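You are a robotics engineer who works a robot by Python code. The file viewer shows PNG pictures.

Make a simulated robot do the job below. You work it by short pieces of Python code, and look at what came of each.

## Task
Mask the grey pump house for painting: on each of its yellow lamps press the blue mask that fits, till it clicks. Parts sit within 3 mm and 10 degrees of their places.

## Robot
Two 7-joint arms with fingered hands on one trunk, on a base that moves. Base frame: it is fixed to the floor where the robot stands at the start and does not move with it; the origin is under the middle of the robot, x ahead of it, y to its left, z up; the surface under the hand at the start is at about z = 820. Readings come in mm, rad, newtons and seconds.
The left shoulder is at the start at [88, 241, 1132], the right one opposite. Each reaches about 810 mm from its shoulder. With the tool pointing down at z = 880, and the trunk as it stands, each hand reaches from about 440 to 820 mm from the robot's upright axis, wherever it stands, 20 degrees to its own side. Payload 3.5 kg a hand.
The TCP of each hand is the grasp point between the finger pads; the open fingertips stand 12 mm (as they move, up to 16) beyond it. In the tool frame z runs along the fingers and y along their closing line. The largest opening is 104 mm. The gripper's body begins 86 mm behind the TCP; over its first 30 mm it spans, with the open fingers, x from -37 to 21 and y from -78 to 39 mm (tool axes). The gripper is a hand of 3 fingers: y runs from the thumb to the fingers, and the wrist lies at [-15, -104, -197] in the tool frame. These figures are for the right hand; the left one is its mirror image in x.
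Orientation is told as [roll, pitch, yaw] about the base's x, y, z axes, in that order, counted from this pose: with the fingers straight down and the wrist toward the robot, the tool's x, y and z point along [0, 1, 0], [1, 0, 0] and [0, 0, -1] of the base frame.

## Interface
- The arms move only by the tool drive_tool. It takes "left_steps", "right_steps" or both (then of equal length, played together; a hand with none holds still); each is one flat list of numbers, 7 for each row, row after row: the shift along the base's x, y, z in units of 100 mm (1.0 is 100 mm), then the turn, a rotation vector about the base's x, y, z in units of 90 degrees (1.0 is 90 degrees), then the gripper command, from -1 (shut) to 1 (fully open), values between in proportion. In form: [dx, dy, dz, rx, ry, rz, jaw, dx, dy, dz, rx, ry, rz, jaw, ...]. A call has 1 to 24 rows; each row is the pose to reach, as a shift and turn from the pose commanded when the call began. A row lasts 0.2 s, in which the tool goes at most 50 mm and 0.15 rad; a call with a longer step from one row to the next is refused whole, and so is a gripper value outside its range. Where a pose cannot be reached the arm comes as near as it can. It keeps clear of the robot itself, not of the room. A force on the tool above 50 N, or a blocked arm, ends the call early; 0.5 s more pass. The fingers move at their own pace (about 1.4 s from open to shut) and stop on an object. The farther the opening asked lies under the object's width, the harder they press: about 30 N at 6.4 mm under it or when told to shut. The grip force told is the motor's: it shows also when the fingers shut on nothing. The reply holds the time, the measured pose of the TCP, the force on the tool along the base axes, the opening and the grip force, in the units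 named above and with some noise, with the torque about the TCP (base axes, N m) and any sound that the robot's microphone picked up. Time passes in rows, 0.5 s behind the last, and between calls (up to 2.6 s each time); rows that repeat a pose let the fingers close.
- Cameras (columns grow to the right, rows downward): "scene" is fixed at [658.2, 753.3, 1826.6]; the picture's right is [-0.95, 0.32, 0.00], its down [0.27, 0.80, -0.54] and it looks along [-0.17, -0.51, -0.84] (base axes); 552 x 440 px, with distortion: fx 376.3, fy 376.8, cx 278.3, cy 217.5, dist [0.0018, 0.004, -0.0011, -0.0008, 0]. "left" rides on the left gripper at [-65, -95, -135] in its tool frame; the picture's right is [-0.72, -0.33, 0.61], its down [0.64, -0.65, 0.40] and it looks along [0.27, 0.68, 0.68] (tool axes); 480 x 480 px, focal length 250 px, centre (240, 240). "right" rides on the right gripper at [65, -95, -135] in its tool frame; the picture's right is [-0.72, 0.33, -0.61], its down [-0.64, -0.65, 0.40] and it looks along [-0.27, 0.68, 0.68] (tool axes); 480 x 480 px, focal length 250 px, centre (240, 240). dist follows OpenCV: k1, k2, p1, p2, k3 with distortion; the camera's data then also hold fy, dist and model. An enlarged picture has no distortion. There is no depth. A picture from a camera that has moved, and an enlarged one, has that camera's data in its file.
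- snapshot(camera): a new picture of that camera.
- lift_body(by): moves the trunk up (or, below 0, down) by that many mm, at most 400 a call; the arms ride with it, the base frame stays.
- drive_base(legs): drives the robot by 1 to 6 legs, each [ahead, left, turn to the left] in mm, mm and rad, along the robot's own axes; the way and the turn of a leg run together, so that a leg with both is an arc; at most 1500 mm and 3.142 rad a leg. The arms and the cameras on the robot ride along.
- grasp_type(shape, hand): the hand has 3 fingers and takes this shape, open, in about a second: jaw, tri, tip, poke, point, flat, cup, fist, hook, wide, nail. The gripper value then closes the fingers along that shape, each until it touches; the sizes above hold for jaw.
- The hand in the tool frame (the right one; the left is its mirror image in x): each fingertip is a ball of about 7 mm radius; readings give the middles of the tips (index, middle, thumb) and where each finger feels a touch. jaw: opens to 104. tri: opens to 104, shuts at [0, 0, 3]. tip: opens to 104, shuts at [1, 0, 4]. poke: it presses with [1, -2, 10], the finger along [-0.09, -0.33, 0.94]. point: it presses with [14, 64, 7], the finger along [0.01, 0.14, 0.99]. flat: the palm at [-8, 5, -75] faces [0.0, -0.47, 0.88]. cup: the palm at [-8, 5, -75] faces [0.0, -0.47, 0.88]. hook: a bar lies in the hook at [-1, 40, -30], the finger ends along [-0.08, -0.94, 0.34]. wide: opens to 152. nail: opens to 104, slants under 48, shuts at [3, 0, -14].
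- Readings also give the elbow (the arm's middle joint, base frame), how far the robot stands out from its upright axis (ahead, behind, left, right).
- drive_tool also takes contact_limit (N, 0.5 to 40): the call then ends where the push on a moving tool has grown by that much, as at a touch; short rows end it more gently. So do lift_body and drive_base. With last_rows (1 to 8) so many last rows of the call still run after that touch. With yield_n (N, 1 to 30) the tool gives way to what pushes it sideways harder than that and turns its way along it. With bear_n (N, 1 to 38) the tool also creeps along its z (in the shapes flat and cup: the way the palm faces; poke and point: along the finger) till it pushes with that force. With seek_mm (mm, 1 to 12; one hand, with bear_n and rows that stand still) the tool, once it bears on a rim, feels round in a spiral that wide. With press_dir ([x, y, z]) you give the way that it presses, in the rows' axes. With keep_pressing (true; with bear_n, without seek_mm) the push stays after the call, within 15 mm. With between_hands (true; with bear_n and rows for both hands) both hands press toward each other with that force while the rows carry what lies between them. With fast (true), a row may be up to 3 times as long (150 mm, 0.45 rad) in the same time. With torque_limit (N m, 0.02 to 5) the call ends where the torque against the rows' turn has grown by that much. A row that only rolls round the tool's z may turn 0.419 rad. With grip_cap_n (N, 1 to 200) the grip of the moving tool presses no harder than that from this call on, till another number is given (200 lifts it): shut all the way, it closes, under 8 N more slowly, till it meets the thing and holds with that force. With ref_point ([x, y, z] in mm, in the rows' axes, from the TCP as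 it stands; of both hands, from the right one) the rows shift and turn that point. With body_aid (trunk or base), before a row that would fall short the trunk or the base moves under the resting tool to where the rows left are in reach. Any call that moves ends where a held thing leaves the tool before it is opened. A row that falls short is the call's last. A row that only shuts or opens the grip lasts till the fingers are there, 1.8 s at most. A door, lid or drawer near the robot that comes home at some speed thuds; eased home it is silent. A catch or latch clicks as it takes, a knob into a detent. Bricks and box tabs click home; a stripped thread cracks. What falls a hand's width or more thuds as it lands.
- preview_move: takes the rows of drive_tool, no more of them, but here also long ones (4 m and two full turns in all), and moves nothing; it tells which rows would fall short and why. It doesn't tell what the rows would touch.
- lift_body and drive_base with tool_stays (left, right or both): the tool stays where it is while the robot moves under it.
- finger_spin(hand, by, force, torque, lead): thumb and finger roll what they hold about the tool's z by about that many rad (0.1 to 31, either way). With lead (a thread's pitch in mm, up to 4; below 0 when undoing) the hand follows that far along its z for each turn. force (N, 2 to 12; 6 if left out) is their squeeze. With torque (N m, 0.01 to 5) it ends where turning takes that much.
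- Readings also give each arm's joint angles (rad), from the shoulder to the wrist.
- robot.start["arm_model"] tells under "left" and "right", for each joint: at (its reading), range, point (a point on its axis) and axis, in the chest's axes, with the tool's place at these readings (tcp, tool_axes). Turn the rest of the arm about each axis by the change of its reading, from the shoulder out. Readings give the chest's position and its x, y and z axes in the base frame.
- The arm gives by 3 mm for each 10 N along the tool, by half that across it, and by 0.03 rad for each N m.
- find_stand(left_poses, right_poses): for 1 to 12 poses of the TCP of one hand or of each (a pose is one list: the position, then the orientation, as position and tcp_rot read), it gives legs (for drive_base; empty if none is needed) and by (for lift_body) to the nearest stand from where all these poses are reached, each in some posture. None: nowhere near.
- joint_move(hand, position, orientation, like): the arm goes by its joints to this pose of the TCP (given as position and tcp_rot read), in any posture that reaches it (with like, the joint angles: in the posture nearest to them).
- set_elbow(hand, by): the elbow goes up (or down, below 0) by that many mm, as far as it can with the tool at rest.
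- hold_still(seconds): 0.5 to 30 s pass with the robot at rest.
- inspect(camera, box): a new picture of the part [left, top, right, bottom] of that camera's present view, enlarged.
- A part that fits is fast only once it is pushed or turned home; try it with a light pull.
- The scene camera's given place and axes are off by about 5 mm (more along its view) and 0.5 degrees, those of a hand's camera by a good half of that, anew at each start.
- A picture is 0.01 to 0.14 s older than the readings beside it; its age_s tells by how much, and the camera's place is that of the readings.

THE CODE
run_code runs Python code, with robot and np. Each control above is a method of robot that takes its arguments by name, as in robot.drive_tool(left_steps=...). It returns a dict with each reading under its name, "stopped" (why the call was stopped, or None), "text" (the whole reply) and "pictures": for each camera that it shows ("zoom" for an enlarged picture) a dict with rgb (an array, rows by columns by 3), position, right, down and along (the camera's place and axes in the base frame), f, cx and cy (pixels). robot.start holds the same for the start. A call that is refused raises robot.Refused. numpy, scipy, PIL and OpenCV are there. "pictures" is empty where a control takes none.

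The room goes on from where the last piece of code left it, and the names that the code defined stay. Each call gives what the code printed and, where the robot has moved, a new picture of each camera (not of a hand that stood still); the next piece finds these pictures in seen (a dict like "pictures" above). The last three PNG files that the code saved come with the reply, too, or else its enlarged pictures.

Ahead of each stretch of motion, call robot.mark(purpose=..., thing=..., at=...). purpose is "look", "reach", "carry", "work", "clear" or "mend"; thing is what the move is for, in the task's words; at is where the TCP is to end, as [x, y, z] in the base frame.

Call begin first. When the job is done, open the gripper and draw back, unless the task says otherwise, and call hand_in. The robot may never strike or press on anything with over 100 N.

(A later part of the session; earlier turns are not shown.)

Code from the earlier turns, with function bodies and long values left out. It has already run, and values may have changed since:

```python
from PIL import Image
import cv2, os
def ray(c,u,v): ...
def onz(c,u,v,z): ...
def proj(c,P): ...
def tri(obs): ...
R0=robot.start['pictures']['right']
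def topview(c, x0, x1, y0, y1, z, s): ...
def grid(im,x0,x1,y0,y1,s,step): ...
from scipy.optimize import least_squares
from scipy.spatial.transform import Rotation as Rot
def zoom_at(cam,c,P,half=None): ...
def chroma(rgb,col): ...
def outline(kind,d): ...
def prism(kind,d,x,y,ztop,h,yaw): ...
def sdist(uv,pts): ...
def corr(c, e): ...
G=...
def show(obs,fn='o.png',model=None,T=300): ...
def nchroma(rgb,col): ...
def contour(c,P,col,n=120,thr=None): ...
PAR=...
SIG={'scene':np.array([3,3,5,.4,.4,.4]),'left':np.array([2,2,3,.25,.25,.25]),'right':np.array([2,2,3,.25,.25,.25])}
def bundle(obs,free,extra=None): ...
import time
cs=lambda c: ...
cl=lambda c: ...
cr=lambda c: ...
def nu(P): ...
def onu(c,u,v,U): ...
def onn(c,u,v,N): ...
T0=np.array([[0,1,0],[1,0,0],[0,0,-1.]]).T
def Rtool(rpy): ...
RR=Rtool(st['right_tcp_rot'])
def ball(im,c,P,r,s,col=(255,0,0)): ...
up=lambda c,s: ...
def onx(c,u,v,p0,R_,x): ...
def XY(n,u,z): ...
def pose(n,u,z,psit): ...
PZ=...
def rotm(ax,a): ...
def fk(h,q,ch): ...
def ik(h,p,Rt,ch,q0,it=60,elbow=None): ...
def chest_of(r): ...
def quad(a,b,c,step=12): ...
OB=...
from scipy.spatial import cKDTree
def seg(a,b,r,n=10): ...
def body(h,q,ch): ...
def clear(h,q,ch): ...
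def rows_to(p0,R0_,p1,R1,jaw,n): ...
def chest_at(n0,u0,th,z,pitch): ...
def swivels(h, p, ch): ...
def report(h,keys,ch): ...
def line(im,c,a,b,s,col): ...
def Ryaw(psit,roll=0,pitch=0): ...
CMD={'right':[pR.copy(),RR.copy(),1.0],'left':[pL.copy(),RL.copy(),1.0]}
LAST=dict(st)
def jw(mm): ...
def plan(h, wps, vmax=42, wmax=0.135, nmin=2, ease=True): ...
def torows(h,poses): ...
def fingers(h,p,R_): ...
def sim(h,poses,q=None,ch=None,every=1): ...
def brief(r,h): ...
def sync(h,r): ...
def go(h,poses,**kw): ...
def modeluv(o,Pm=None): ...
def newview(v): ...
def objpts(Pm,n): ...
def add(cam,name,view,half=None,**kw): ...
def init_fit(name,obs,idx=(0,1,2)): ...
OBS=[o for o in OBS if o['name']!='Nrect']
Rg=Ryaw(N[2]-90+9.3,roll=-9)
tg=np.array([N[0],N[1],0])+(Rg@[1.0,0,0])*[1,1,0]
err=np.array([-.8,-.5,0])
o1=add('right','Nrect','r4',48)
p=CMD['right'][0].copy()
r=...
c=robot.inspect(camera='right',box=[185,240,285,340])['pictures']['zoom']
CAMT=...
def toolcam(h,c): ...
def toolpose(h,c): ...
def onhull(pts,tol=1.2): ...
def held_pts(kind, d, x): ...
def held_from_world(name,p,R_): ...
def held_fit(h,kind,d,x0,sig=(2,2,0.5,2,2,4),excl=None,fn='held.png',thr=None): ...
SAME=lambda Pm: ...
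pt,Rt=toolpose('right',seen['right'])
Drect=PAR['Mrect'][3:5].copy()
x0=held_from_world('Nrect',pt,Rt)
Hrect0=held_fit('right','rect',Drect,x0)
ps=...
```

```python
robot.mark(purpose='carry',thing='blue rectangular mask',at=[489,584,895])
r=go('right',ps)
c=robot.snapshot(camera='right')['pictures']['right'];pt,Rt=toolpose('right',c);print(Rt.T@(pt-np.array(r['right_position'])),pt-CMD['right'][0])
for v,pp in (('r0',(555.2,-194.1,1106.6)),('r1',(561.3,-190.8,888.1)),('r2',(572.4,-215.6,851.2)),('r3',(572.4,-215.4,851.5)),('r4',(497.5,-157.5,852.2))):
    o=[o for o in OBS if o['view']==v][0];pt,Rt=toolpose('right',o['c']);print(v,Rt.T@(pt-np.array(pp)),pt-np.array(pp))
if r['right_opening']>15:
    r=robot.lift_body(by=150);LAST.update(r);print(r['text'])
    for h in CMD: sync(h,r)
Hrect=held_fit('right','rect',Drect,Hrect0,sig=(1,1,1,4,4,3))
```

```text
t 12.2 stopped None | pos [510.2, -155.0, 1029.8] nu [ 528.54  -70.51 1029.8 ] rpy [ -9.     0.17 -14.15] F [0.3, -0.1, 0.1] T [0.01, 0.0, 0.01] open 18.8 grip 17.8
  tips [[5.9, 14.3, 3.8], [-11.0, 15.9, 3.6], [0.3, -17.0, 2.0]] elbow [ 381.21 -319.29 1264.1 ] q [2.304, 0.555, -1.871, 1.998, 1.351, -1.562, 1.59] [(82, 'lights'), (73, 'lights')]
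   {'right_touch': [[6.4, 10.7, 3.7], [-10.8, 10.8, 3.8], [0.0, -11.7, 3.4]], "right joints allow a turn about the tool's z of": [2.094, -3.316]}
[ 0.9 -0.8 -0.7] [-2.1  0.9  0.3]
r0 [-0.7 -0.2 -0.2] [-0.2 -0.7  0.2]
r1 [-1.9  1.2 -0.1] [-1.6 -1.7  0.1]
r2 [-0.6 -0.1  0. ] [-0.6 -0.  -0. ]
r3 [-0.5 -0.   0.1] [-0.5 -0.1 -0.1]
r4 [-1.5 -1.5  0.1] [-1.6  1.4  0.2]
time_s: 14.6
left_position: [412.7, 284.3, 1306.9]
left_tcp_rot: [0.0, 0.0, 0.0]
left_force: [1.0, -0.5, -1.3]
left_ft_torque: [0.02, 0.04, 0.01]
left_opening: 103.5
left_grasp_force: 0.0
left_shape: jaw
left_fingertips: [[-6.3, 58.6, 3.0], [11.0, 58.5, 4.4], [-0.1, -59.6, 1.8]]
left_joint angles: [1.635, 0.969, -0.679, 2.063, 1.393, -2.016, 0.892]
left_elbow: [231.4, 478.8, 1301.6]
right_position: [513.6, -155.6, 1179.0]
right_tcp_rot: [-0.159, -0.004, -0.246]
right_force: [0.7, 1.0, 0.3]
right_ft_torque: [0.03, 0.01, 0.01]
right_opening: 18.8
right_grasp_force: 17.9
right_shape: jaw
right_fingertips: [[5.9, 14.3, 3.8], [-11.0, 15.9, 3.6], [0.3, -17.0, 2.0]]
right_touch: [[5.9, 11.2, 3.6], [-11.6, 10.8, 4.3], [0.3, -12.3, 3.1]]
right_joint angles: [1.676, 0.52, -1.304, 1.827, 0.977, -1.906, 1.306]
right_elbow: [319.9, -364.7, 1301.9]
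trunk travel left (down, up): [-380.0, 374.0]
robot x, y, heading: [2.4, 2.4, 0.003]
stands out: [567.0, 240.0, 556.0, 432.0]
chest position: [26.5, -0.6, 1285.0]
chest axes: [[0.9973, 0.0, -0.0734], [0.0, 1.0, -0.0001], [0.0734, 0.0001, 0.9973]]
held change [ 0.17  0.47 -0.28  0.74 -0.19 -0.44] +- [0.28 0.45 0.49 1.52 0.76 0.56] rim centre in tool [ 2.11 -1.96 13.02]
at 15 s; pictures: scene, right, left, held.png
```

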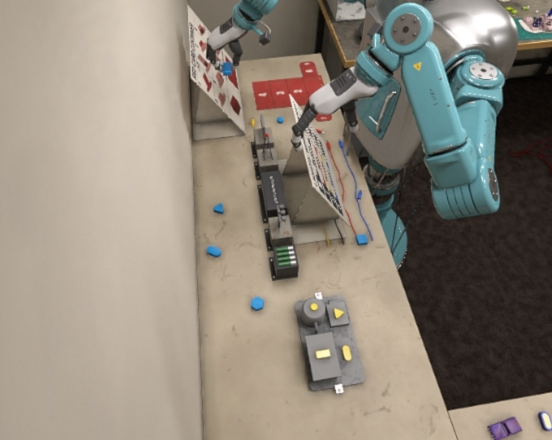

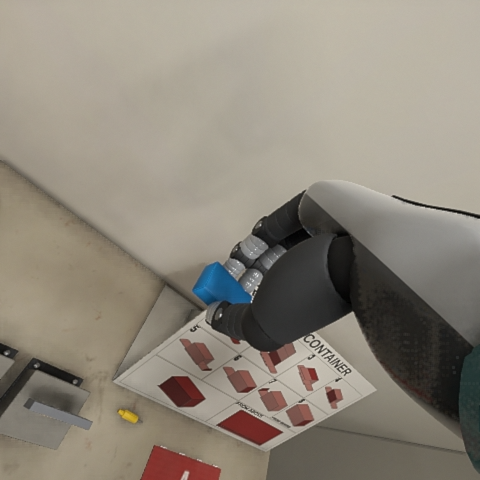

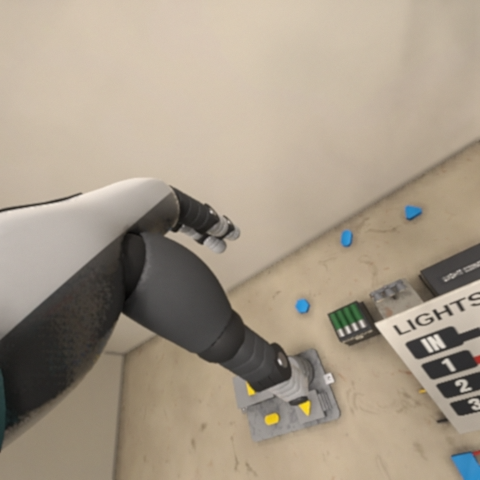

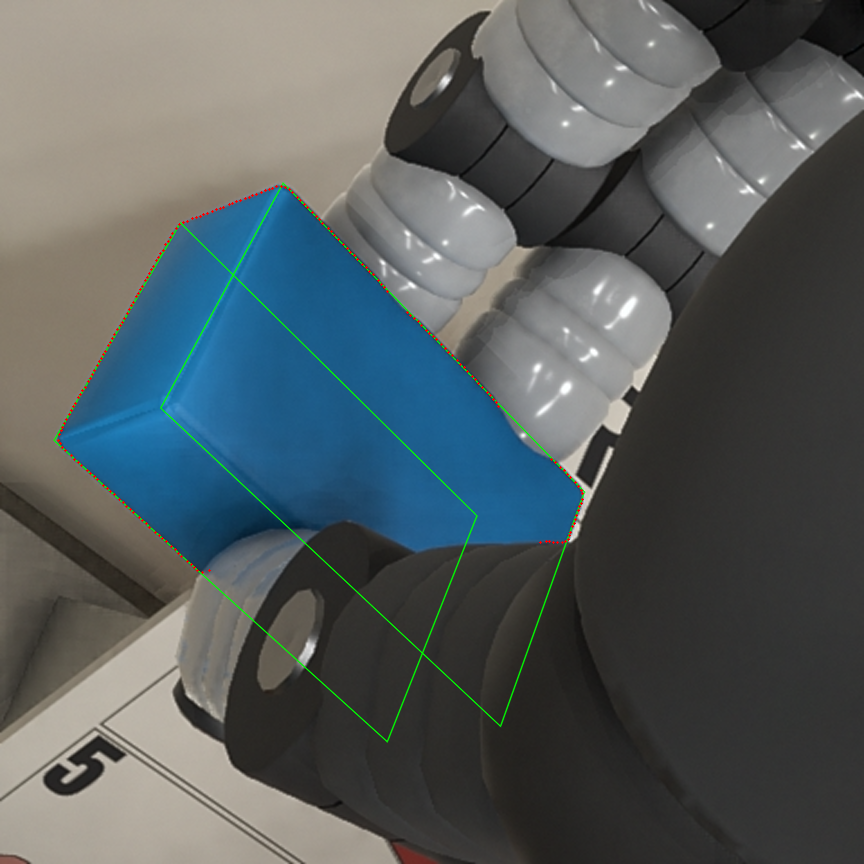

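```python
for k in SIG:
    if k.startswith('v_'): SIG[k]=np.array([.8,.8,.8,.08,.08,.08])
def newview(v): PAR['v_'+v]=np.zeros(6);SIG['v_'+v]=np.array([.8,.8,.8,.08,.08,.08])
newview('l1')
for k in G:
    if k in PAR: G[k]=(PAR[k][0],PAR[k][1],PAR['zM'][0]-6 if k[0]!='L' else PAR[k][5]-4)
new=[add('left',n,'l1') for n in ('Mobl','Mtri','Mhex','Lobl')]
new.append(add('scene','Lrnd','s0',thr=0.22))
show(new,'post.png',model=modeluv,T=350)
ch=chest_of(LAST)
def moved(ch,dn,du,dth=0,c0=None):
    c0=np.array([*LAST['robot x, y, heading'][:2],0]) if c0 is None else c0;Rz=rotm([0,0,1],np.radians(dth))
    T_=lambda p:c0+Rz@(p-c0)+XY(dn,du,0)
    return (T_(ch[0]),Rz@ch[1]),T_,Rz
def place_pose(lamp,held,yaw,zrim,b=None):
    # tool pose that puts the held mask's rim centre at the lamp's xy, level, with this yaw (base frame, deg)
    Rm=rotm([0,0,1],np.radians(yaw));R_=Rm@Rot.from_rotvec(held[3:6]).as_matrix().T
    return np.array([lamp[0],lamp[1],zrim])-R_@held[:3],R_
keep=[x.copy() if hasattr(x,'copy') else x for x in CMD['right']]
for dn,du,dth in [(-70,540,0),(-20,540,0)]:
    ch2,T_,Rz=moved(ch,dn,du,dth);CMD['right']=[T_(keep[0]),Rz@keep[1],-1]
    p1,R1=place_pose(PAR['Lrect'],Hrect,170.7,882+50);p2,_=place_pose(PAR['Lrect'],Hrect,170.7,882)
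    ps=plan('right',[((CMD['right'][0]+p1)/2+[0,0,30],Ryaw(55,-9),-1),(p1,R1,-1)])
    print(dn,du,nu(CMD['right'][0]));sim('right',ps+[(p2,R1,-1)],ch=ch2,every=3)
    PZ['x']=[*p2,*Rot.from_matrix(R1@T0.T).as_euler('xyz')];report('right',['x'],ch2)
CMD['right']=keep
```

```text
-70 540 [ 462.   469.4 1179. ]
0 [ 460.3  473.8 1178.3] True [(149, 'lights'), (187, 'wall')] (164, 'wall') elb [ 305.6  225.9 1298.9] [ 1.7  0.5 -1.3  1.8  1.  -1.9  1.2]
3 [ 448.5  503.8 1156.4] True [(135, 'lights'), (203, 'wall')] (176, 'wall') elb [ 301.5  211.6 1283. ] [ 1.6  0.6 -1.3  1.9  1.  -1.6  1. ]
6 [ 432.6  544.1 1113.5] True [(111, 'lights'), (209, 'lights')] (201, 'wall') elb [ 299.9  210.7 1256.7] [ 1.5  0.6 -1.3  1.9  1.  -1.4  0.7]
9 [ 413.1  593.5 1050.8] True [(79, 'lights'), (201, 'lights')] (157, 'house') elb [ 300.7  229.5 1223.1] [ 1.4  0.5 -1.4  1.8  1.1 -1.1  0.3]
12 [390.9 650.  957.4] True [(33, 'lights'), (142, 'house')] (63, 'house') elb [ 297.1  275.9 1179. ] [ 1.3  0.4 -1.5  1.6  1.2 -0.8 -0.2]
14 [388.  657.2 895.2] True [(18, 'lights'), (80, 'house')] (1, 'house') elb [ 286.1  291.3 1150. ] [ 1.2  0.3 -1.6  1.4  1.2 -0.7 -0.3]
   x 7 arm (21, 'lights') (46, 'lights') hand (80, 'house') best q [ 0.7  0.1 -0.8  1.4  0.8 -1.2 -0.7] elb [ 205.7  330.5 1049.2]
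-20 540 [ 512.   469.4 1179. ]
0 [ 509.1  473.8 1178.3] True [(143, 'lights'), (138, 'wall')] (115, 'wall') elb [ 355.5  225.7 1298.8] [ 1.7  0.5 -1.3  1.9  1.  -1.9  1.2]
3 [ 489.1  504.1 1156.1] True [(127, 'lights'), (163, 'wall')] (136, 'wall') elb [ 351.   210.2 1282.7] [ 1.6  0.6 -1.3  2.   1.  -1.6  1. ]
6 [ 462.3  544.8 1112.8] True [(100, 'lights'), (195, 'wall')] (171, 'wall') elb [ 349.   208.2 1255.9] [ 1.5  0.6 -1.3  2.   1.  -1.4  0.7]
9 [ 429.3  594.7 1048.9] True [(65, 'lights'), (203, 'lights')] (156, 'house') elb [ 348.9  225.5 1220.5] [ 1.4  0.5 -1.4  2.   1.  -1.1  0.4]
12 [392.7 650.2 957. ] True [(17, 'lights'), (142, 'house')] (63, 'house') elb [ 344.6  267.2 1175.5] [ 1.3  0.4 -1.5  1.8  1.  -0.9  0. ]
14 [388.  657.2 895.2] True [(-11, 'lights'), (80, 'house')] (1, 'house') elb [ 333.2  279.3 1146.3] [ 1.2  0.3 -1.6  1.7  1.  -0.8 -0. ]
   x 7 arm (-15, 'lights') (30, 'lights') hand (80, 'house') best q [ 1.4  0.3 -1.9  1.7  1.  -0.6  0.2] elb [ 355.5  293.3 1199.7]
at 15 s; pictures: post.png
```

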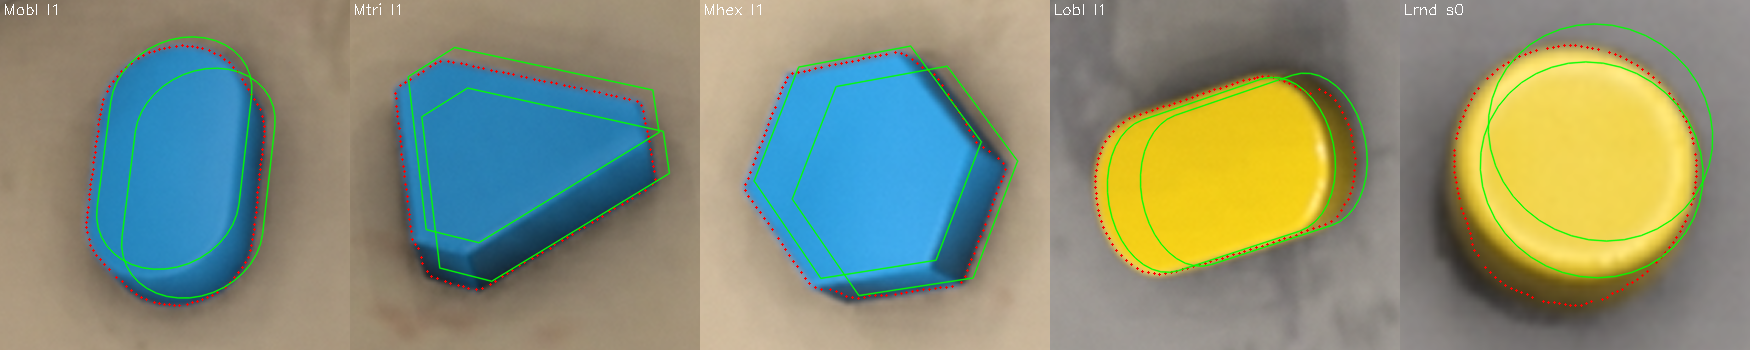

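```python
init_fit('Lrnd',[new[-1]],idx=(0,1,3))
bundle(OBS,[k for k in PAR],extra=lambda Pm:np.r_[SAME(Pm),(Pm['Lrnd'][5]-890)/8])
for k in G:
    if k in PAR: G[k]=(PAR[k][0],PAR[k][1],PAR['zM'][0]-6 if k[0]!='L' else PAR[k][5]-4)
def leg_to(n0,u0,th):
    x,y,a=LAST['robot x, y, heading'];d=XY(n0,u0,0)[:2]-[x,y];da=np.radians(th-9.3)-a
    loc=rotm([0,0,1],-a)[:2,:2]@d
    return loc,da
loc,da=leg_to(-128,532,9.5);print(loc,da)
r=robot.drive_base(legs=[[float(loc[0]),float(loc[1]),0.0]]);LAST.update(r);print(r['text'])
for h in CMD: sync(h,r)
print(nu(r['robot x, y, heading'][:2]))
```

```text
Lrnd [467.62 468.47   0.    17.52   0.   890.  ] [385.77 537.88   0.  ] 0.3599010856559204
scene [ 1.36 -0.43 -0.47  0.22 -0.3  -0.35] +- [2.43 2.15 3.24 0.1  0.11 0.15]
left [-1.22 -0.03  4.42 -0.   -0.16  0.01] +- [1.58 1.47 1.58 0.15 0.14 0.12]
right [ 1.13 -0.23  2.97  0.07  0.04  0.18] +- [1.18 0.98 1.07 0.17 0.16 0.14]
hM [12.83] +- [0.15]
hL [8.23] +- [0.51]
zM [832.79] +- [0.59]
Mobl [678.64 196.24 -42.81  43.83  23.65] +- [1.24 1.16 0.82 0.37 0.3 ]
Mtri [628.62  51.11  -6.02  12.16  17.93] +- [1.06 1.04 0.57 0.1  0.15]
Mrect [ 571.18 -215.38   14.75   39.74   22.86] +- [1.05 0.88 0.37 0.22 0.18]
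Mrnd [ 315.73 -271.19   -6.86   24.25   -0.  ] +- [ 1.38  1.33  7.49  0.16 99.  ]
Mhex [600.52 391.94   4.62  37.46  -0.  ] +- [ 1.47  1.41  1.1   0.26 99.  ]
Lrect [488.87 583.54  -9.27  33.18  15.74 890.46] +- [1.78 1.82 0.77 0.34 0.38 0.87]
Lobl [420.86 590.72  81.07  36.91  17.11 837.28] +- [1.84 1.91 0.71 0.47 0.23 0.99]
Ltri [405.93 492.7  170.97   8.68  14.67 853.66] +- [1.66 1.66 0.89 0.15 0.27 0.97]
Lrnd [467.71 468.03   6.62  17.52  -0.   889.88] +- [ 2.26  2.91 24.47  0.4  99.    8.  ]
v_l0 [-0.4   0.35  0.79 -0.01 -0.04  0.04] +- [0.67 0.68 0.62 0.07 0.07 0.06]
v_r0 [-0.12 -0.01 -0.01 -0.   -0.01  0.01] +- [0.73 0.75 0.76 0.08 0.08 0.07]
v_r1 [-0.27 -0.13 -0.12 -0.   -0.    0.  ] +- [0.54 0.56 0.65 0.07 0.07 0.07]
Nrect [ 496.17 -157.57    1.95   39.92   22.93] +- [1.09 0.97 0.35 0.3  0.2 ]
v_r2 [ 0.05  0.17  0.01 -0.01 -0.    0.01] +- [0.61 0.65 0.68 0.07 0.07 0.08]
v_r3 [ 0.17  0.24  0.57  0.01  0.   -0.  ] +- [0.52 0.62 0.61 0.08 0.08 0.08]
v_r4 [ 0.36 -0.31 -0.23  0.01  0.01 -0.  ] +- [0.53 0.54 0.68 0.08 0.08 0.08]
v_l1 [ 0.2  -0.36 -0.47  0.01  0.03 -0.04] +- [0.7  0.7  0.64 0.06 0.07 0.06]
[('Mobl', 's0', 0.36), ('Mtri', 's0', 0.24), ('Mrect', 's0', 0.91), ('Mrnd', 's0', 0.39), ('Mhex', 's0', 1.09), ('Lrect', 's0', 0.25), ('Lobl', 's0', 0.86), ('Ltri', 's0', 1.51), ('Mobl', 'l0', 0.23), ('Mtri', 'l0', 0.28), ('Mhex', 'l0', 0.35), ('Lrect', 'l0', 0.28), ('Lobl', 'l0', 0.89), ('Ltri', 'l0', 0.55), ('Mrect', 'r0', 0.43), ('Mtri', 'r0', 1.02), ('Mrect', 'r1', 0.84), ('Mrnd', 'r1', 0.37), ('Mrnd', 'r2', 0.47), ('Nrect', 's3', 0.69), ('Nrect', 'r3', 0.58), ('Nrect', 'r4', 0.77), ('Mobl', 'l1', 0.24), ('Mtri', 'l1', 0.37), ('Mhex', 'l1', 0.76), ('Lobl', 'l1', 0.96), ('Lrnd', 's0', 0.54)]
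[-41.1 543.4] 0.0004906585039886465
time_s: 20.8
left_position: [394.9, 510.9, 1308.9]
left_tcp_rot: [0.0, -0.002, 0.0]
left_force: [-0.5, 0.0, 0.2]
left_ft_torque: [-0.01, 0.0, 0.0]
left_opening: 103.5
left_grasp_force: 0.1
left_shape: jaw
left_fingertips: [[-6.3, 58.6, 3.0], [11.0, 58.5, 4.4], [-0.1, -59.6, 1.8]]
left_joint angles: [1.637, 0.969, -0.679, 2.061, 1.395, -2.016, 0.892]
left_elbow: [216.2, 704.3, 1307.3]
right_position: [494.6, 71.6, 1180.4]
right_tcp_rot: [-0.159, 0.005, -0.247]
right_force: [0.4, -0.3, 0.1]
right_ft_torque: [-0.02, 0.02, -0.03]
right_opening: 19.1
right_grasp_force: 17.9
right_shape: jaw
right_fingertips: [[5.9, 14.3, 3.8], [-10.7, 15.4, 2.3], [-0.2, -17.8, 3.2]]
right_touch: [[6.2, 10.4, 4.0], [-9.7, 11.4, 3.1], [-0.2, -13.3, 3.5]]
right_joint angles: [1.677, 0.52, -1.3, 1.822, 0.986, -1.908, 1.302]
right_elbow: [303.0, -139.6, 1300.9]
trunk travel left (down, up): [-379.0, 375.0]
robot x, y, heading: [-14.2, 229.3, 0.001]
stands out: [566.0, 240.0, 556.0, 432.0]
chest position: [9.9, 226.5, 1284.8]
chest axes: [[0.9973, 0.0, -0.0728], [0.0, 1.0, 0.0], [0.0728, 0.0, 0.9973]]
stops so far: 1
stopped in leg 1: the robot was blocked (the scanner: something stands in the base's way); the commanded pose is now the measured one
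[-51.1 224.    0. ]
at 21 s; pictures: scene, right, left
```

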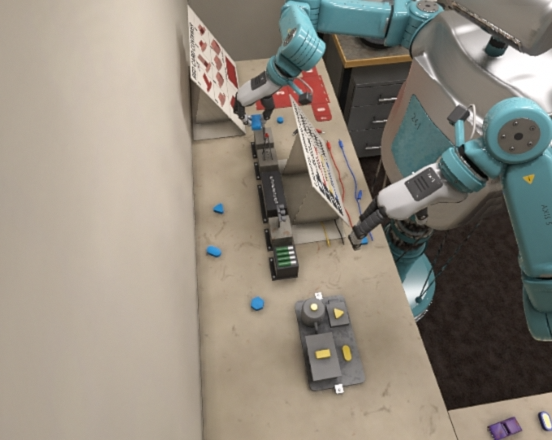

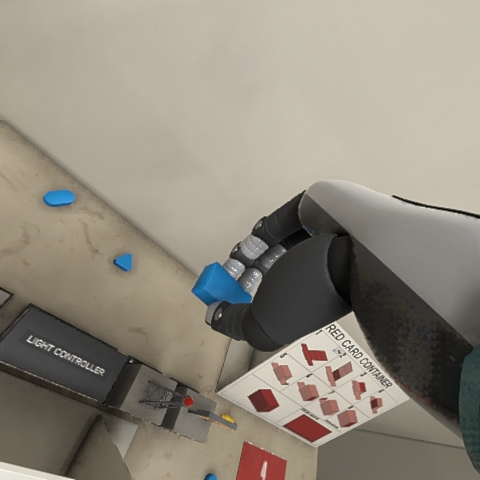

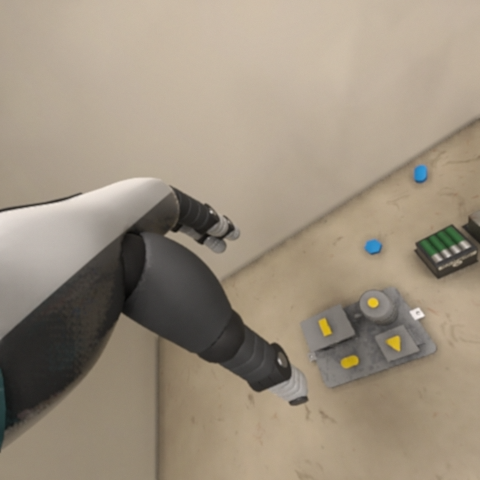

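```python
def newstand(s): PAR[s]=np.zeros(3);SIG[s]=np.array([3,3,.3])
newstand('b1');newview('l2');newview('r5')
new=[add('left',n,'l2') for n in ('Lrect','Ltri','Lobl','Lrnd','Mhex','Mobl')]+[add('right',n,'r5') for n in ('Mobl','Mtri')]
for o in new: o['stand']='b1'
show(new,'pre.png',model=modeluv,T=300)
Fz=robot.inspect(camera='scene',box=[370,220,552,440])['pictures']['zoom']
Image.fromarray((np.clip(up(Fz,1.8)/255.,0,1)**0.6*255).astype(np.uint8)).save('a.png')
Hz=robot.inspect(camera='left',box=[295,265,445,415])['pictures']['zoom'];Image.fromarray(up(Hz,2)).save('b.png')
```

```text
at 21 s; pictures: pre.png, a.png, b.png
```

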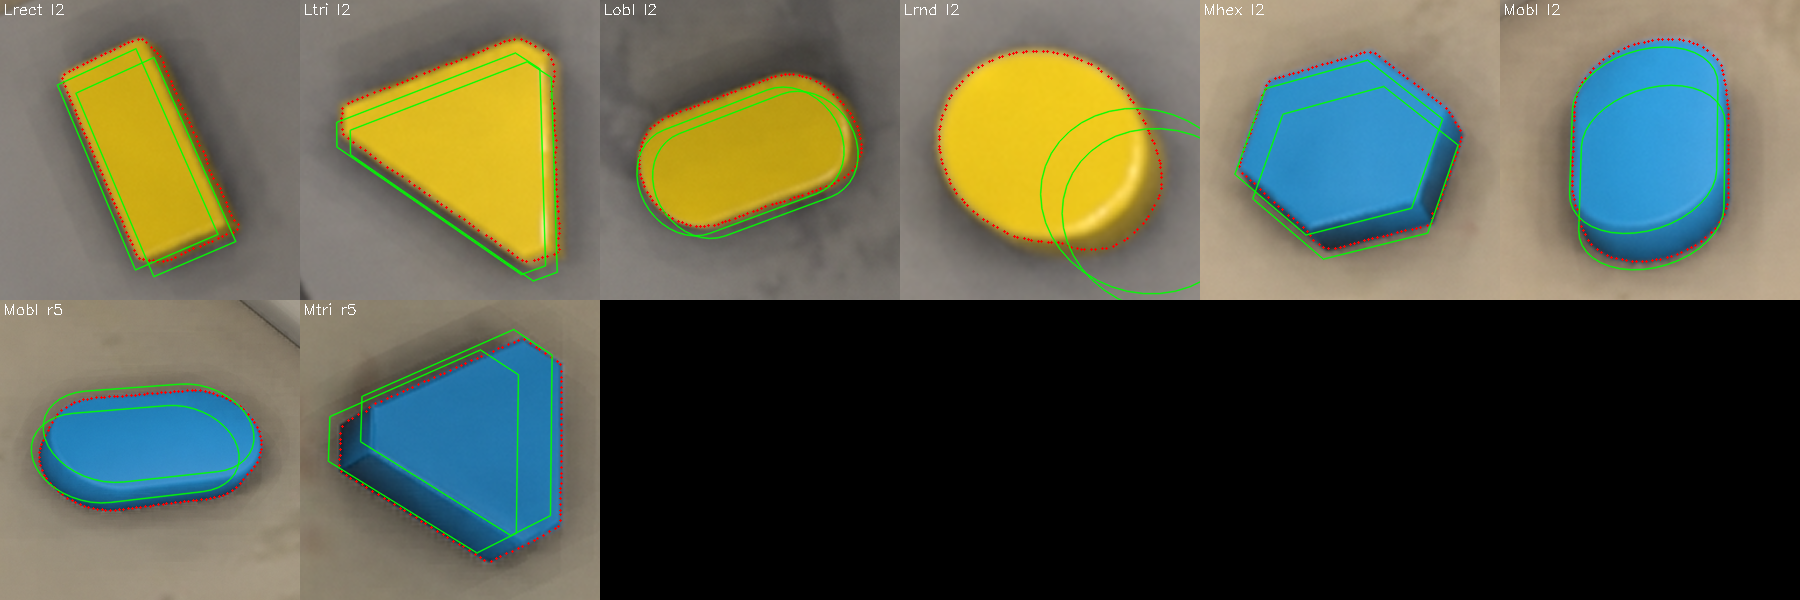

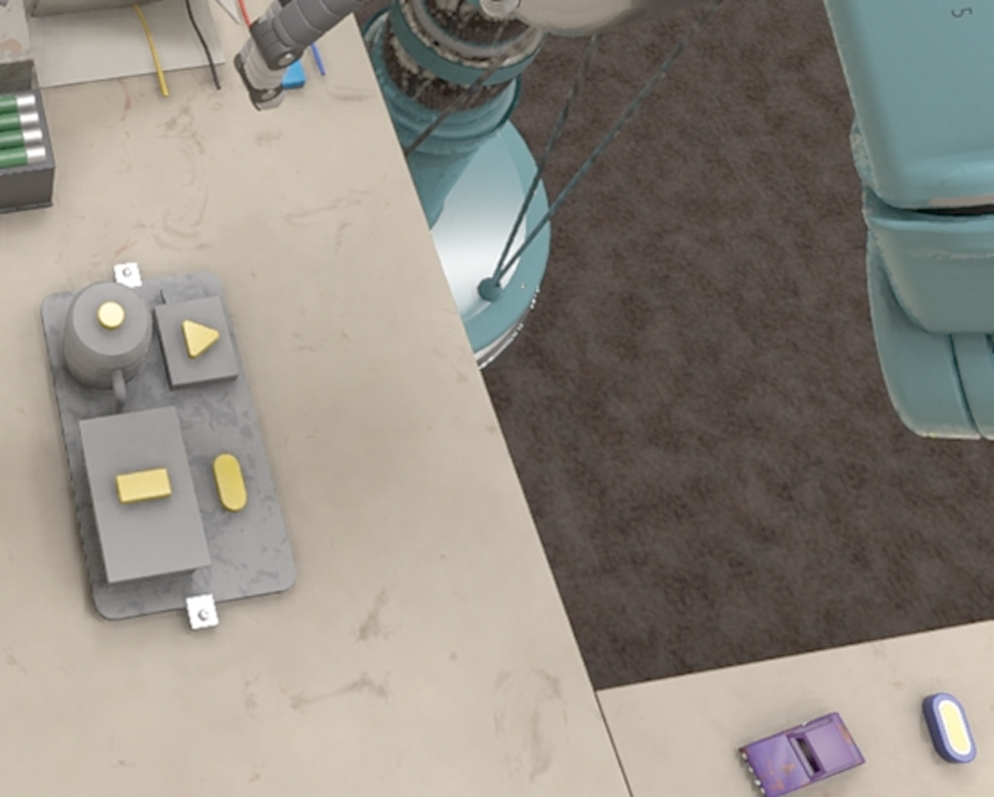

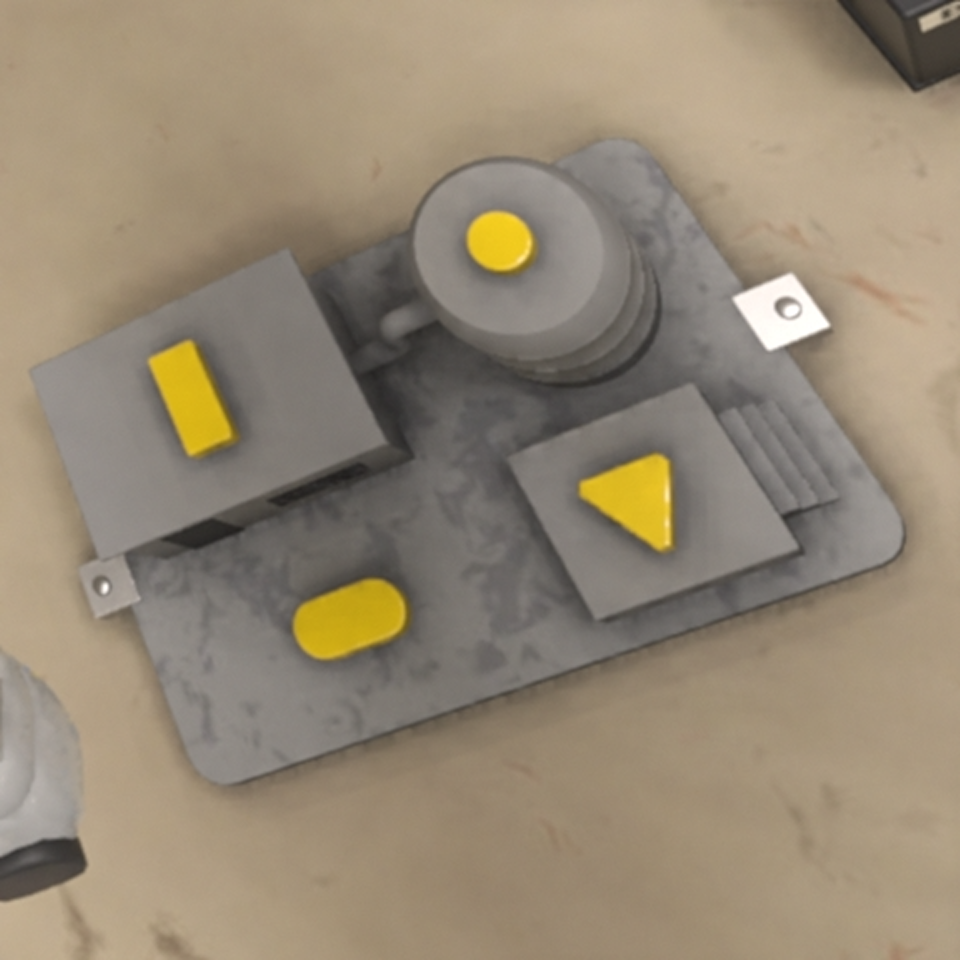

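```python
init_fit('Lrnd',[o for o in OBS if o['name']=='Lrnd'],idx=(0,1,5))
EX=SAME
t=time.time();bundle(OBS,[k for k in PAR],extra=EX);print(time.time()-t)
for k in G:
    if k in PAR: G[k]=(PAR[k][0],PAR[k][1],PAR['zM'][0]-6 if k[0]!='L' else PAR[k][5]-4)
def arc(loc,da):
    # leg (ahead,left) whose arc with turn da ends at loc
    if abs(da)<1e-4: return [float(loc[0]),float(loc[1]),0.0]
    v=rotm([0,0,1],-da/2)[:2,:2]@loc*(da/2)/np.sin(da/2);return [float(v[0]),float(v[1]),float(da)]
l1,_=leg_to(-172,240,9.5);l2,da=leg_to(-175,535,20)
legs=[arc(l1,0),arc(l2-l1,da)];print(legs)
r=robot.drive_base(legs=legs);LAST.update(r);print(r['stopped'],r['robot x, y, heading'],nu(r['robot x, y, heading'][:2]))
for h in CMD: sync(h,r)
brief(r,'right')
```

```text
Lrnd [472.   471.47   6.62  17.52  -0.   905.47] [389.6  541.55   0.  ] 1.2839373232772004
scene [ 1.43 -0.63 -0.24  0.22 -0.3  -0.35] +- [2.31 2.01 2.76 0.09 0.1  0.15]
left [-1.26  0.15  4.4   0.01 -0.13 -0.  ] +- [1.51 1.35 1.44 0.14 0.13 0.11]
right [ 1.23 -0.26  3.08  0.08  0.04  0.21] +- [1.16 0.93 0.99 0.16 0.15 0.13]
hM [12.8] +- [0.14]
hL [8.13] +- [0.42]
zM [832.77] +- [0.59]
Mobl [678.59 196.07 -42.82  43.91  23.81] +- [1.2  1.1  0.55 0.26 0.2 ]
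Mtri [628.62  50.91  -5.98  12.18  17.95] +- [1.04 0.97 0.5  0.08 0.13]
Mrect [ 571.15 -215.56   14.73   39.75   22.87] +- [1.02 0.84 0.37 0.22 0.17]
Mrnd [ 315.77 -271.25   -6.85   24.26   -0.  ] +- [ 1.34  1.23  7.47  0.16 99.  ]
Mhex [600.4  391.66   4.62  37.49  -0.  ] +- [ 1.44  1.31  0.93  0.22 99.  ]
Lrect [488.81 583.35  -9.13  33.12  15.76 890.3 ] +- [1.74 1.62 0.62 0.29 0.28 0.84]
Lobl [420.84 590.43  81.04  36.95  17.08 837.17] +- [1.8  1.68 0.6  0.36 0.19 0.95]
Ltri [405.95 492.48 171.04   8.72  14.63 853.58] +- [1.61 1.5  0.66 0.1  0.24 0.9 ]
Lrnd [470.9  472.5    7.58  17.2   -0.   905.5 ] +- [ 1.53  1.43 14.61  0.23 99.    0.96]
v_l0 [-0.45  0.26  0.86 -0.01 -0.04  0.04] +- [0.65 0.65 0.59 0.06 0.06 0.06]
v_r0 [-0.11  0.21 -0.03 -0.01 -0.01  0.  ] +- [0.7  0.7  0.72 0.07 0.07 0.07]
v_r1 [-0.27 -0.1  -0.13 -0.   -0.   -0.01] +- [0.54 0.55 0.64 0.07 0.07 0.07]
Nrect [ 496.16 -157.72    1.92   39.94   22.94] +- [1.08 0.92 0.35 0.3  0.19]
v_r2 [ 0.09  0.17 -0.01 -0.01  0.    0.01] +- [0.61 0.65 0.68 0.07 0.07 0.08]
v_r3 [ 0.2   0.24  0.56  0.01  0.   -0.  ] +- [0.51 0.61 0.61 0.08 0.08 0.08]
v_r4 [ 0.32 -0.32 -0.22  0.01  0.01 -0.  ] +- [0.53 0.54 0.68 0.08 0.08 0.08]
v_l1 [ 0.16 -0.39 -0.36  0.02  0.02 -0.04] +- [0.67 0.68 0.59 0.06 0.06 0.06]
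b1 [ 0.56 -1.46 -0.08] +- [1.03 1.05 0.08]
v_l2 [ 0.1   0.16 -0.19 -0.01  0.01  0.  ] +- [0.71 0.72 0.7  0.07 0.07 0.07]
v_r5 [-0.04 -0.25  0.05  0.01 -0.    0.02] +- [0.71 0.73 0.73 0.08 0.07 0.07]
[('Mobl', 's0', 0.41), ('Mtri', 's0', 0.24), ('Mrect', 's0', 0.9), ('Mrnd', 's0', 0.39), ('Mhex', 's0', 1.06), ('Lrect', 's0', 0.33), ('Lobl', 's0', 0.84), ('Ltri', 's0', 1.56), ('Mobl', 'l0', 0.22), ('Mtri', 'l0', 0.28), ('Mhex', 'l0', 0.36), ('Lrect', 'l0', 0.29), ('Lobl', 'l0', 0.89), ('Ltri', 'l0', 0.48), ('Mrect', 'r0', 0.43), ('Mtri', 'r0', 1.03), ('Mrect', 'r1', 0.84), ('Mrnd', 'r1', 0.36), ('Mrnd', 'r2', 0.48), ('Nrect', 's3', 0.69), ('Nrect', 'r3', 0.6), ('Nrect', 'r4', 0.77), ('Mobl', 'l1', 0.27), ('Mtri', 'l1', 0.37), ('Mhex', 'l1', 0.8), ('Lobl', 'l1', 0.96), ('Lrnd', 's0', 0.56), ('Lrect', 'l2', 0.43), ('Ltri', 'l2', 0.57), ('Lobl', 'l2', 0.59), ('Lrnd', 'l2', 0.91), ('Mhex', 'l2', 0.5), ('Mobl', 'l2', 0.28), ('Mobl', 'r5', 0.32), ('Mtri', 'r5', 0.36)]
38.95480012893677
[[-116.71886655675874, 35.457965743496835, 0.0], [71.95356216872194, 286.5438234851241, 0.18575022996339324]]
None [-84.0, 548.2, 0.188] [-171.5  527.4    0. ]
t 24.0 stopped None | pos [444.7, 490.5, 1180.1] nu [ 359.59  555.92 1180.1 ] rpy [-9.05  0.29 -3.55] F [0.0, 0.6, -0.2] T [-0.04, 0.03, 0.03] open 19.1 grip 17.9
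  tips [[5.9, 14.3, 3.8], [-10.7, 15.4, 2.3], [-0.2, -17.8, 3.2]] elbow [ 255.48  291.32 1300.4 ] q [1.677, 0.52, -1.3, 1.822, 0.986, -1.908, 1.302] [(171, 'lights'), (282, 'lights')]
   {'right_touch': [[5.7, 11.3, 4.5], [-9.8, 11.9, 2.8], [0.2, -13.0, 2.8]], 'stops so far': 1}
at 24 s; pictures: scene, right, left
```

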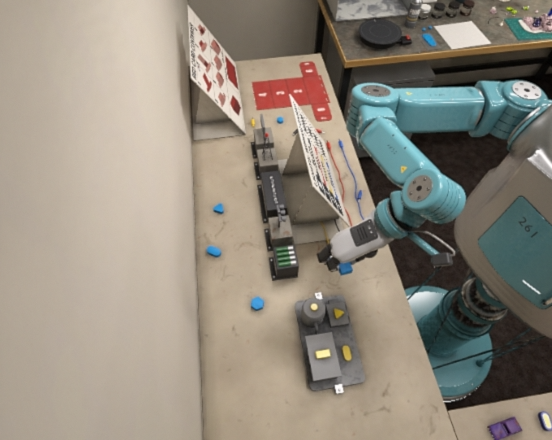

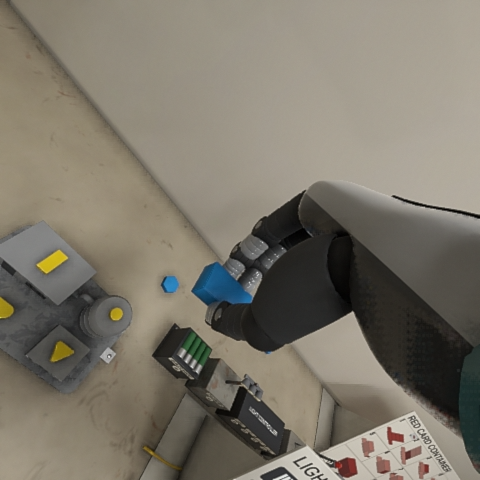

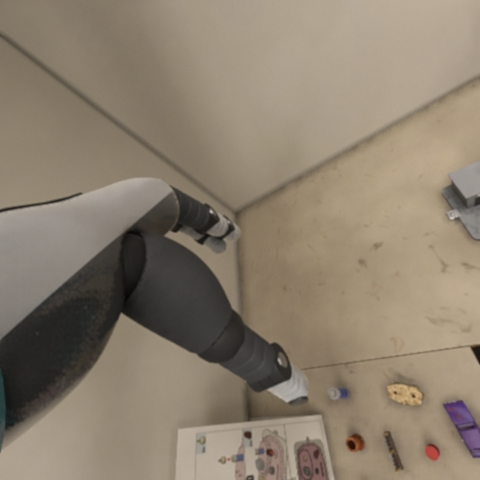

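```python
newstand('b2');newview('r6');PAR['b2']=PAR['b1'].copy()
new=[add('right',n,'r6') for n in ('Lrect','Ltri','Lrnd','Mhex')]
for o in new: o['stand']='b2'
bundle(new,['b2','v_r6'])
show(new,'pre.png',model=modeluv,T=400)
def at_stand(name,s):
    b=PAR[s];p=PAR[name].copy();c0=np.array([450,400.]);p[:2]=rotm([0,0,1],np.radians(b[2]))[:2,:2]@(p[:2]-c0)+c0+b[:2];p[2]+=b[2];return p
Lp=at_stand('Lrect','b2');print(Lp)
Hrect=held_fit('right','rect',Drect,Hrect,sig=(.7,.7,.5,1.5,1.5,2))
zs=Lp[5]-PAR['hL'][0]
p1,R1=place_pose(Lp,Hrect,Lp[2]+180,Lp[5]+32);p2,_=place_pose(Lp,Hrect,Lp[2]+180,zs)
print(p1,np.degrees(Rot.from_matrix(R1@T0.T).as_euler('xyz')))
ps=plan('right',[((CMD['right'][0]+p1)/2+[0,10,0],Ryaw(60,-9),-1),(p1,R1,-1)])
sim('right',ps+[(p2,R1,-1)],every=2);print(robot.preview_move(right_steps=torows('right',ps+[(p2,R1,-1)]))['text'])
```

```text
b2 [ 0.91 -1.44 -0.04] +- [0.93 0.91 0.09]
v_r6 [-0.16  0.01 -0.01  0.02  0.04 -0.  ] +- [0.63 0.75 0.66 0.07 0.06 0.07]
[('Lrect', 'r6', 1.46), ('Ltri', 'r6', 1.34), ('Lrnd', 'r6', 0.81), ('Mhex', 'r6', 0.65)]
[489.9 581.9  -9.2  33.1  15.8 890.3]
held change [-0.    0.08  0.06 -0.17  0.73  0.28] +- [0.21 0.3  0.33 1.07 0.68 0.51] rim centre in tool [ 2.1  -2.04 12.95]
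[490.4 583.8 935.4] [-8.2 -0.4 80.9]
0 [ 359.9  560.1 1174.8] True [(168, 'lights'), (280, 'lights')] (246, 'lights') elb [ 252.1  288.1 1297.8] [ 1.7  0.5 -1.3  1.8  1.  -1.9  1.2]
2 [ 362.1  574.9 1150.1] True [(155, 'lights'), (267, 'lights')] (248, 'lights') elb [ 250.7  274.3 1282.5] [ 1.6  0.6 -1.3  1.9  1.  -1.7  1.1]
4 [ 365.9  590.8 1116.7] True [(140, 'lights'), (253, 'lights')] (223, 'house') elb [ 248.3  263.7 1263.4] [ 1.5  0.6 -1.3  1.9  0.9 -1.4  0.8]
6 [ 370.6  607.6 1077.2] True [(125, 'lights'), (237, 'lights')] (183, 'house') elb [ 245.4  259.6 1243.4] [ 1.5  0.6 -1.4  1.8  1.  -1.2  0.6]
8 [ 376.3  625.2 1031.7] True [(102, 'lights'), (216, 'house')] (138, 'house') elb [ 243.   265.8 1223.4] [ 1.4  0.6 -1.4  1.7  1.1 -1.   0.2]
10 [384.5 644.4 972. ] True [(78, 'lights'), (157, 'house')] (78, 'house') elb [ 239.8  289.2 1198.2] [ 1.3  0.5 -1.4  1.4  1.3 -0.8 -0.2]
12 [389.6 655.4 935.4] True [(71, 'lights'), (120, 'house')] (41, 'house') elb [ 235.1  313.1 1180.2] [ 1.3  0.4 -1.4  1.2  1.5 -0.8 -0.6]
13 [389.6 655.4 895.3] True [(68, 'lights'), (80, 'house')] (2, 'house') elb [ 227.3  323.2 1161. ] [ 1.2  0.4 -1.4  1.1  1.5 -0.7 -0.7]
every row is in reach
right fingertips at the last pose, as now bent (base frame): [[488.0, 599.0, 890.0], [503.0, 597.0, 894.0], [488.0, 566.0, 892.0]]
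at 24 s; pictures: scene, pre.png, held.png
```

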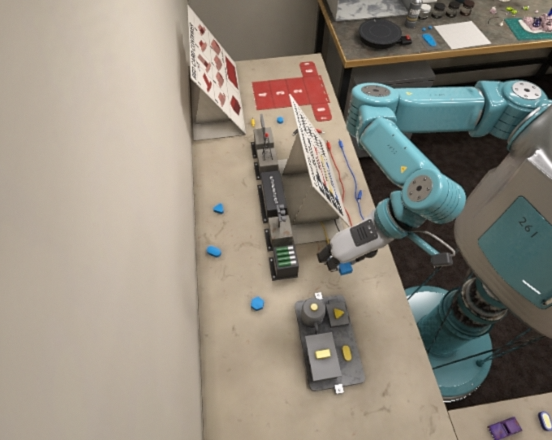

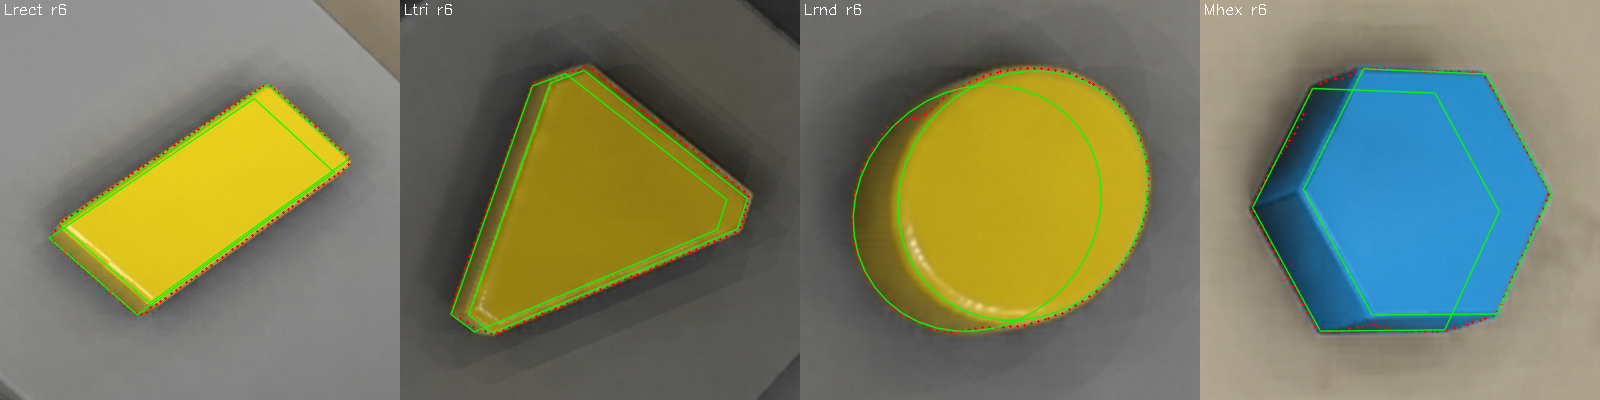

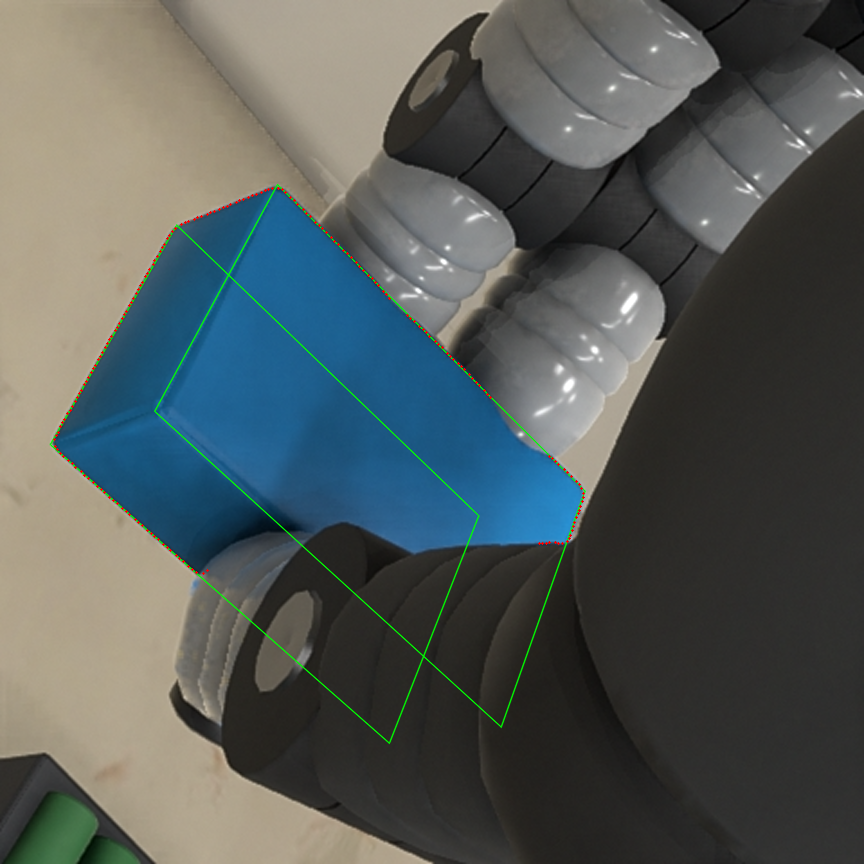

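```python
OB['house']=quad((353,605,882),(422,605,882),(353,708,882),5)+quad((358,608,830),(358,608,882),(358,705,830),5)+[XY(388.5+r_*np.cos(a),542+r_*np.sin(a),z) for a in np.arange(0,6.28,.15) for z,r_ in ((835,31),(845,31),(855,31),(865,31),(875,31),(885,31),(897,25))]
TR={k:cKDTree(np.array(v)) for k,v in OB.items()}
robot.mark(purpose='carry',thing='blue rectangular mask',at=[float(x) for x in p2])
r=go('right',ps)
newview('r7')
new=[add('right','Lrect','r7',48),add('right','Lobl','r7',45)]
for o in new: o['stand']='b2'
show(new,'pre.png',model=modeluv,T=600)
Hrect=held_fit('right','rect',Drect,Hrect,sig=(.7,.7,.5,1.5,1.5,2))
```

```text
t 27.0 stopped None | pos [488.5, 585.3, 934.9] nu [387.49 656.55 934.9 ] rpy [-8.08 -0.34 80.9 ] F [1.1, 0.1, -0.1] T [0.0, 0.01, -0.01] open 19.4 grip 17.9
  tips [[5.1, 15.8, 2.9], [-10.1, 15.7, 2.8], [1.6, -18.4, 3.7]] elbow [ 231.82  313.28 1176.7 ] q [1.246, 0.435, -1.415, 1.23, 1.454, -0.799, -0.583] [(71, 'lights'), (120, 'house')]
   {'right_touch': [[4.8, 11.8, 3.3], [-10.6, 10.5, 3.5], [0.7, -13.7, 2.5]], "right joints allow a turn about the tool's z of": [2.793, -0.698], 'stops so far': 1}
held change [ 0.46  0.08 -0.   -0.9  -0.91 -2.65] +- [0.21 0.32 0.35 1.1  0.72 0.54] rim centre in tool [ 2.56 -2.12 12.89]
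at 27 s; pictures: scene, right, pre.png, held.png
```

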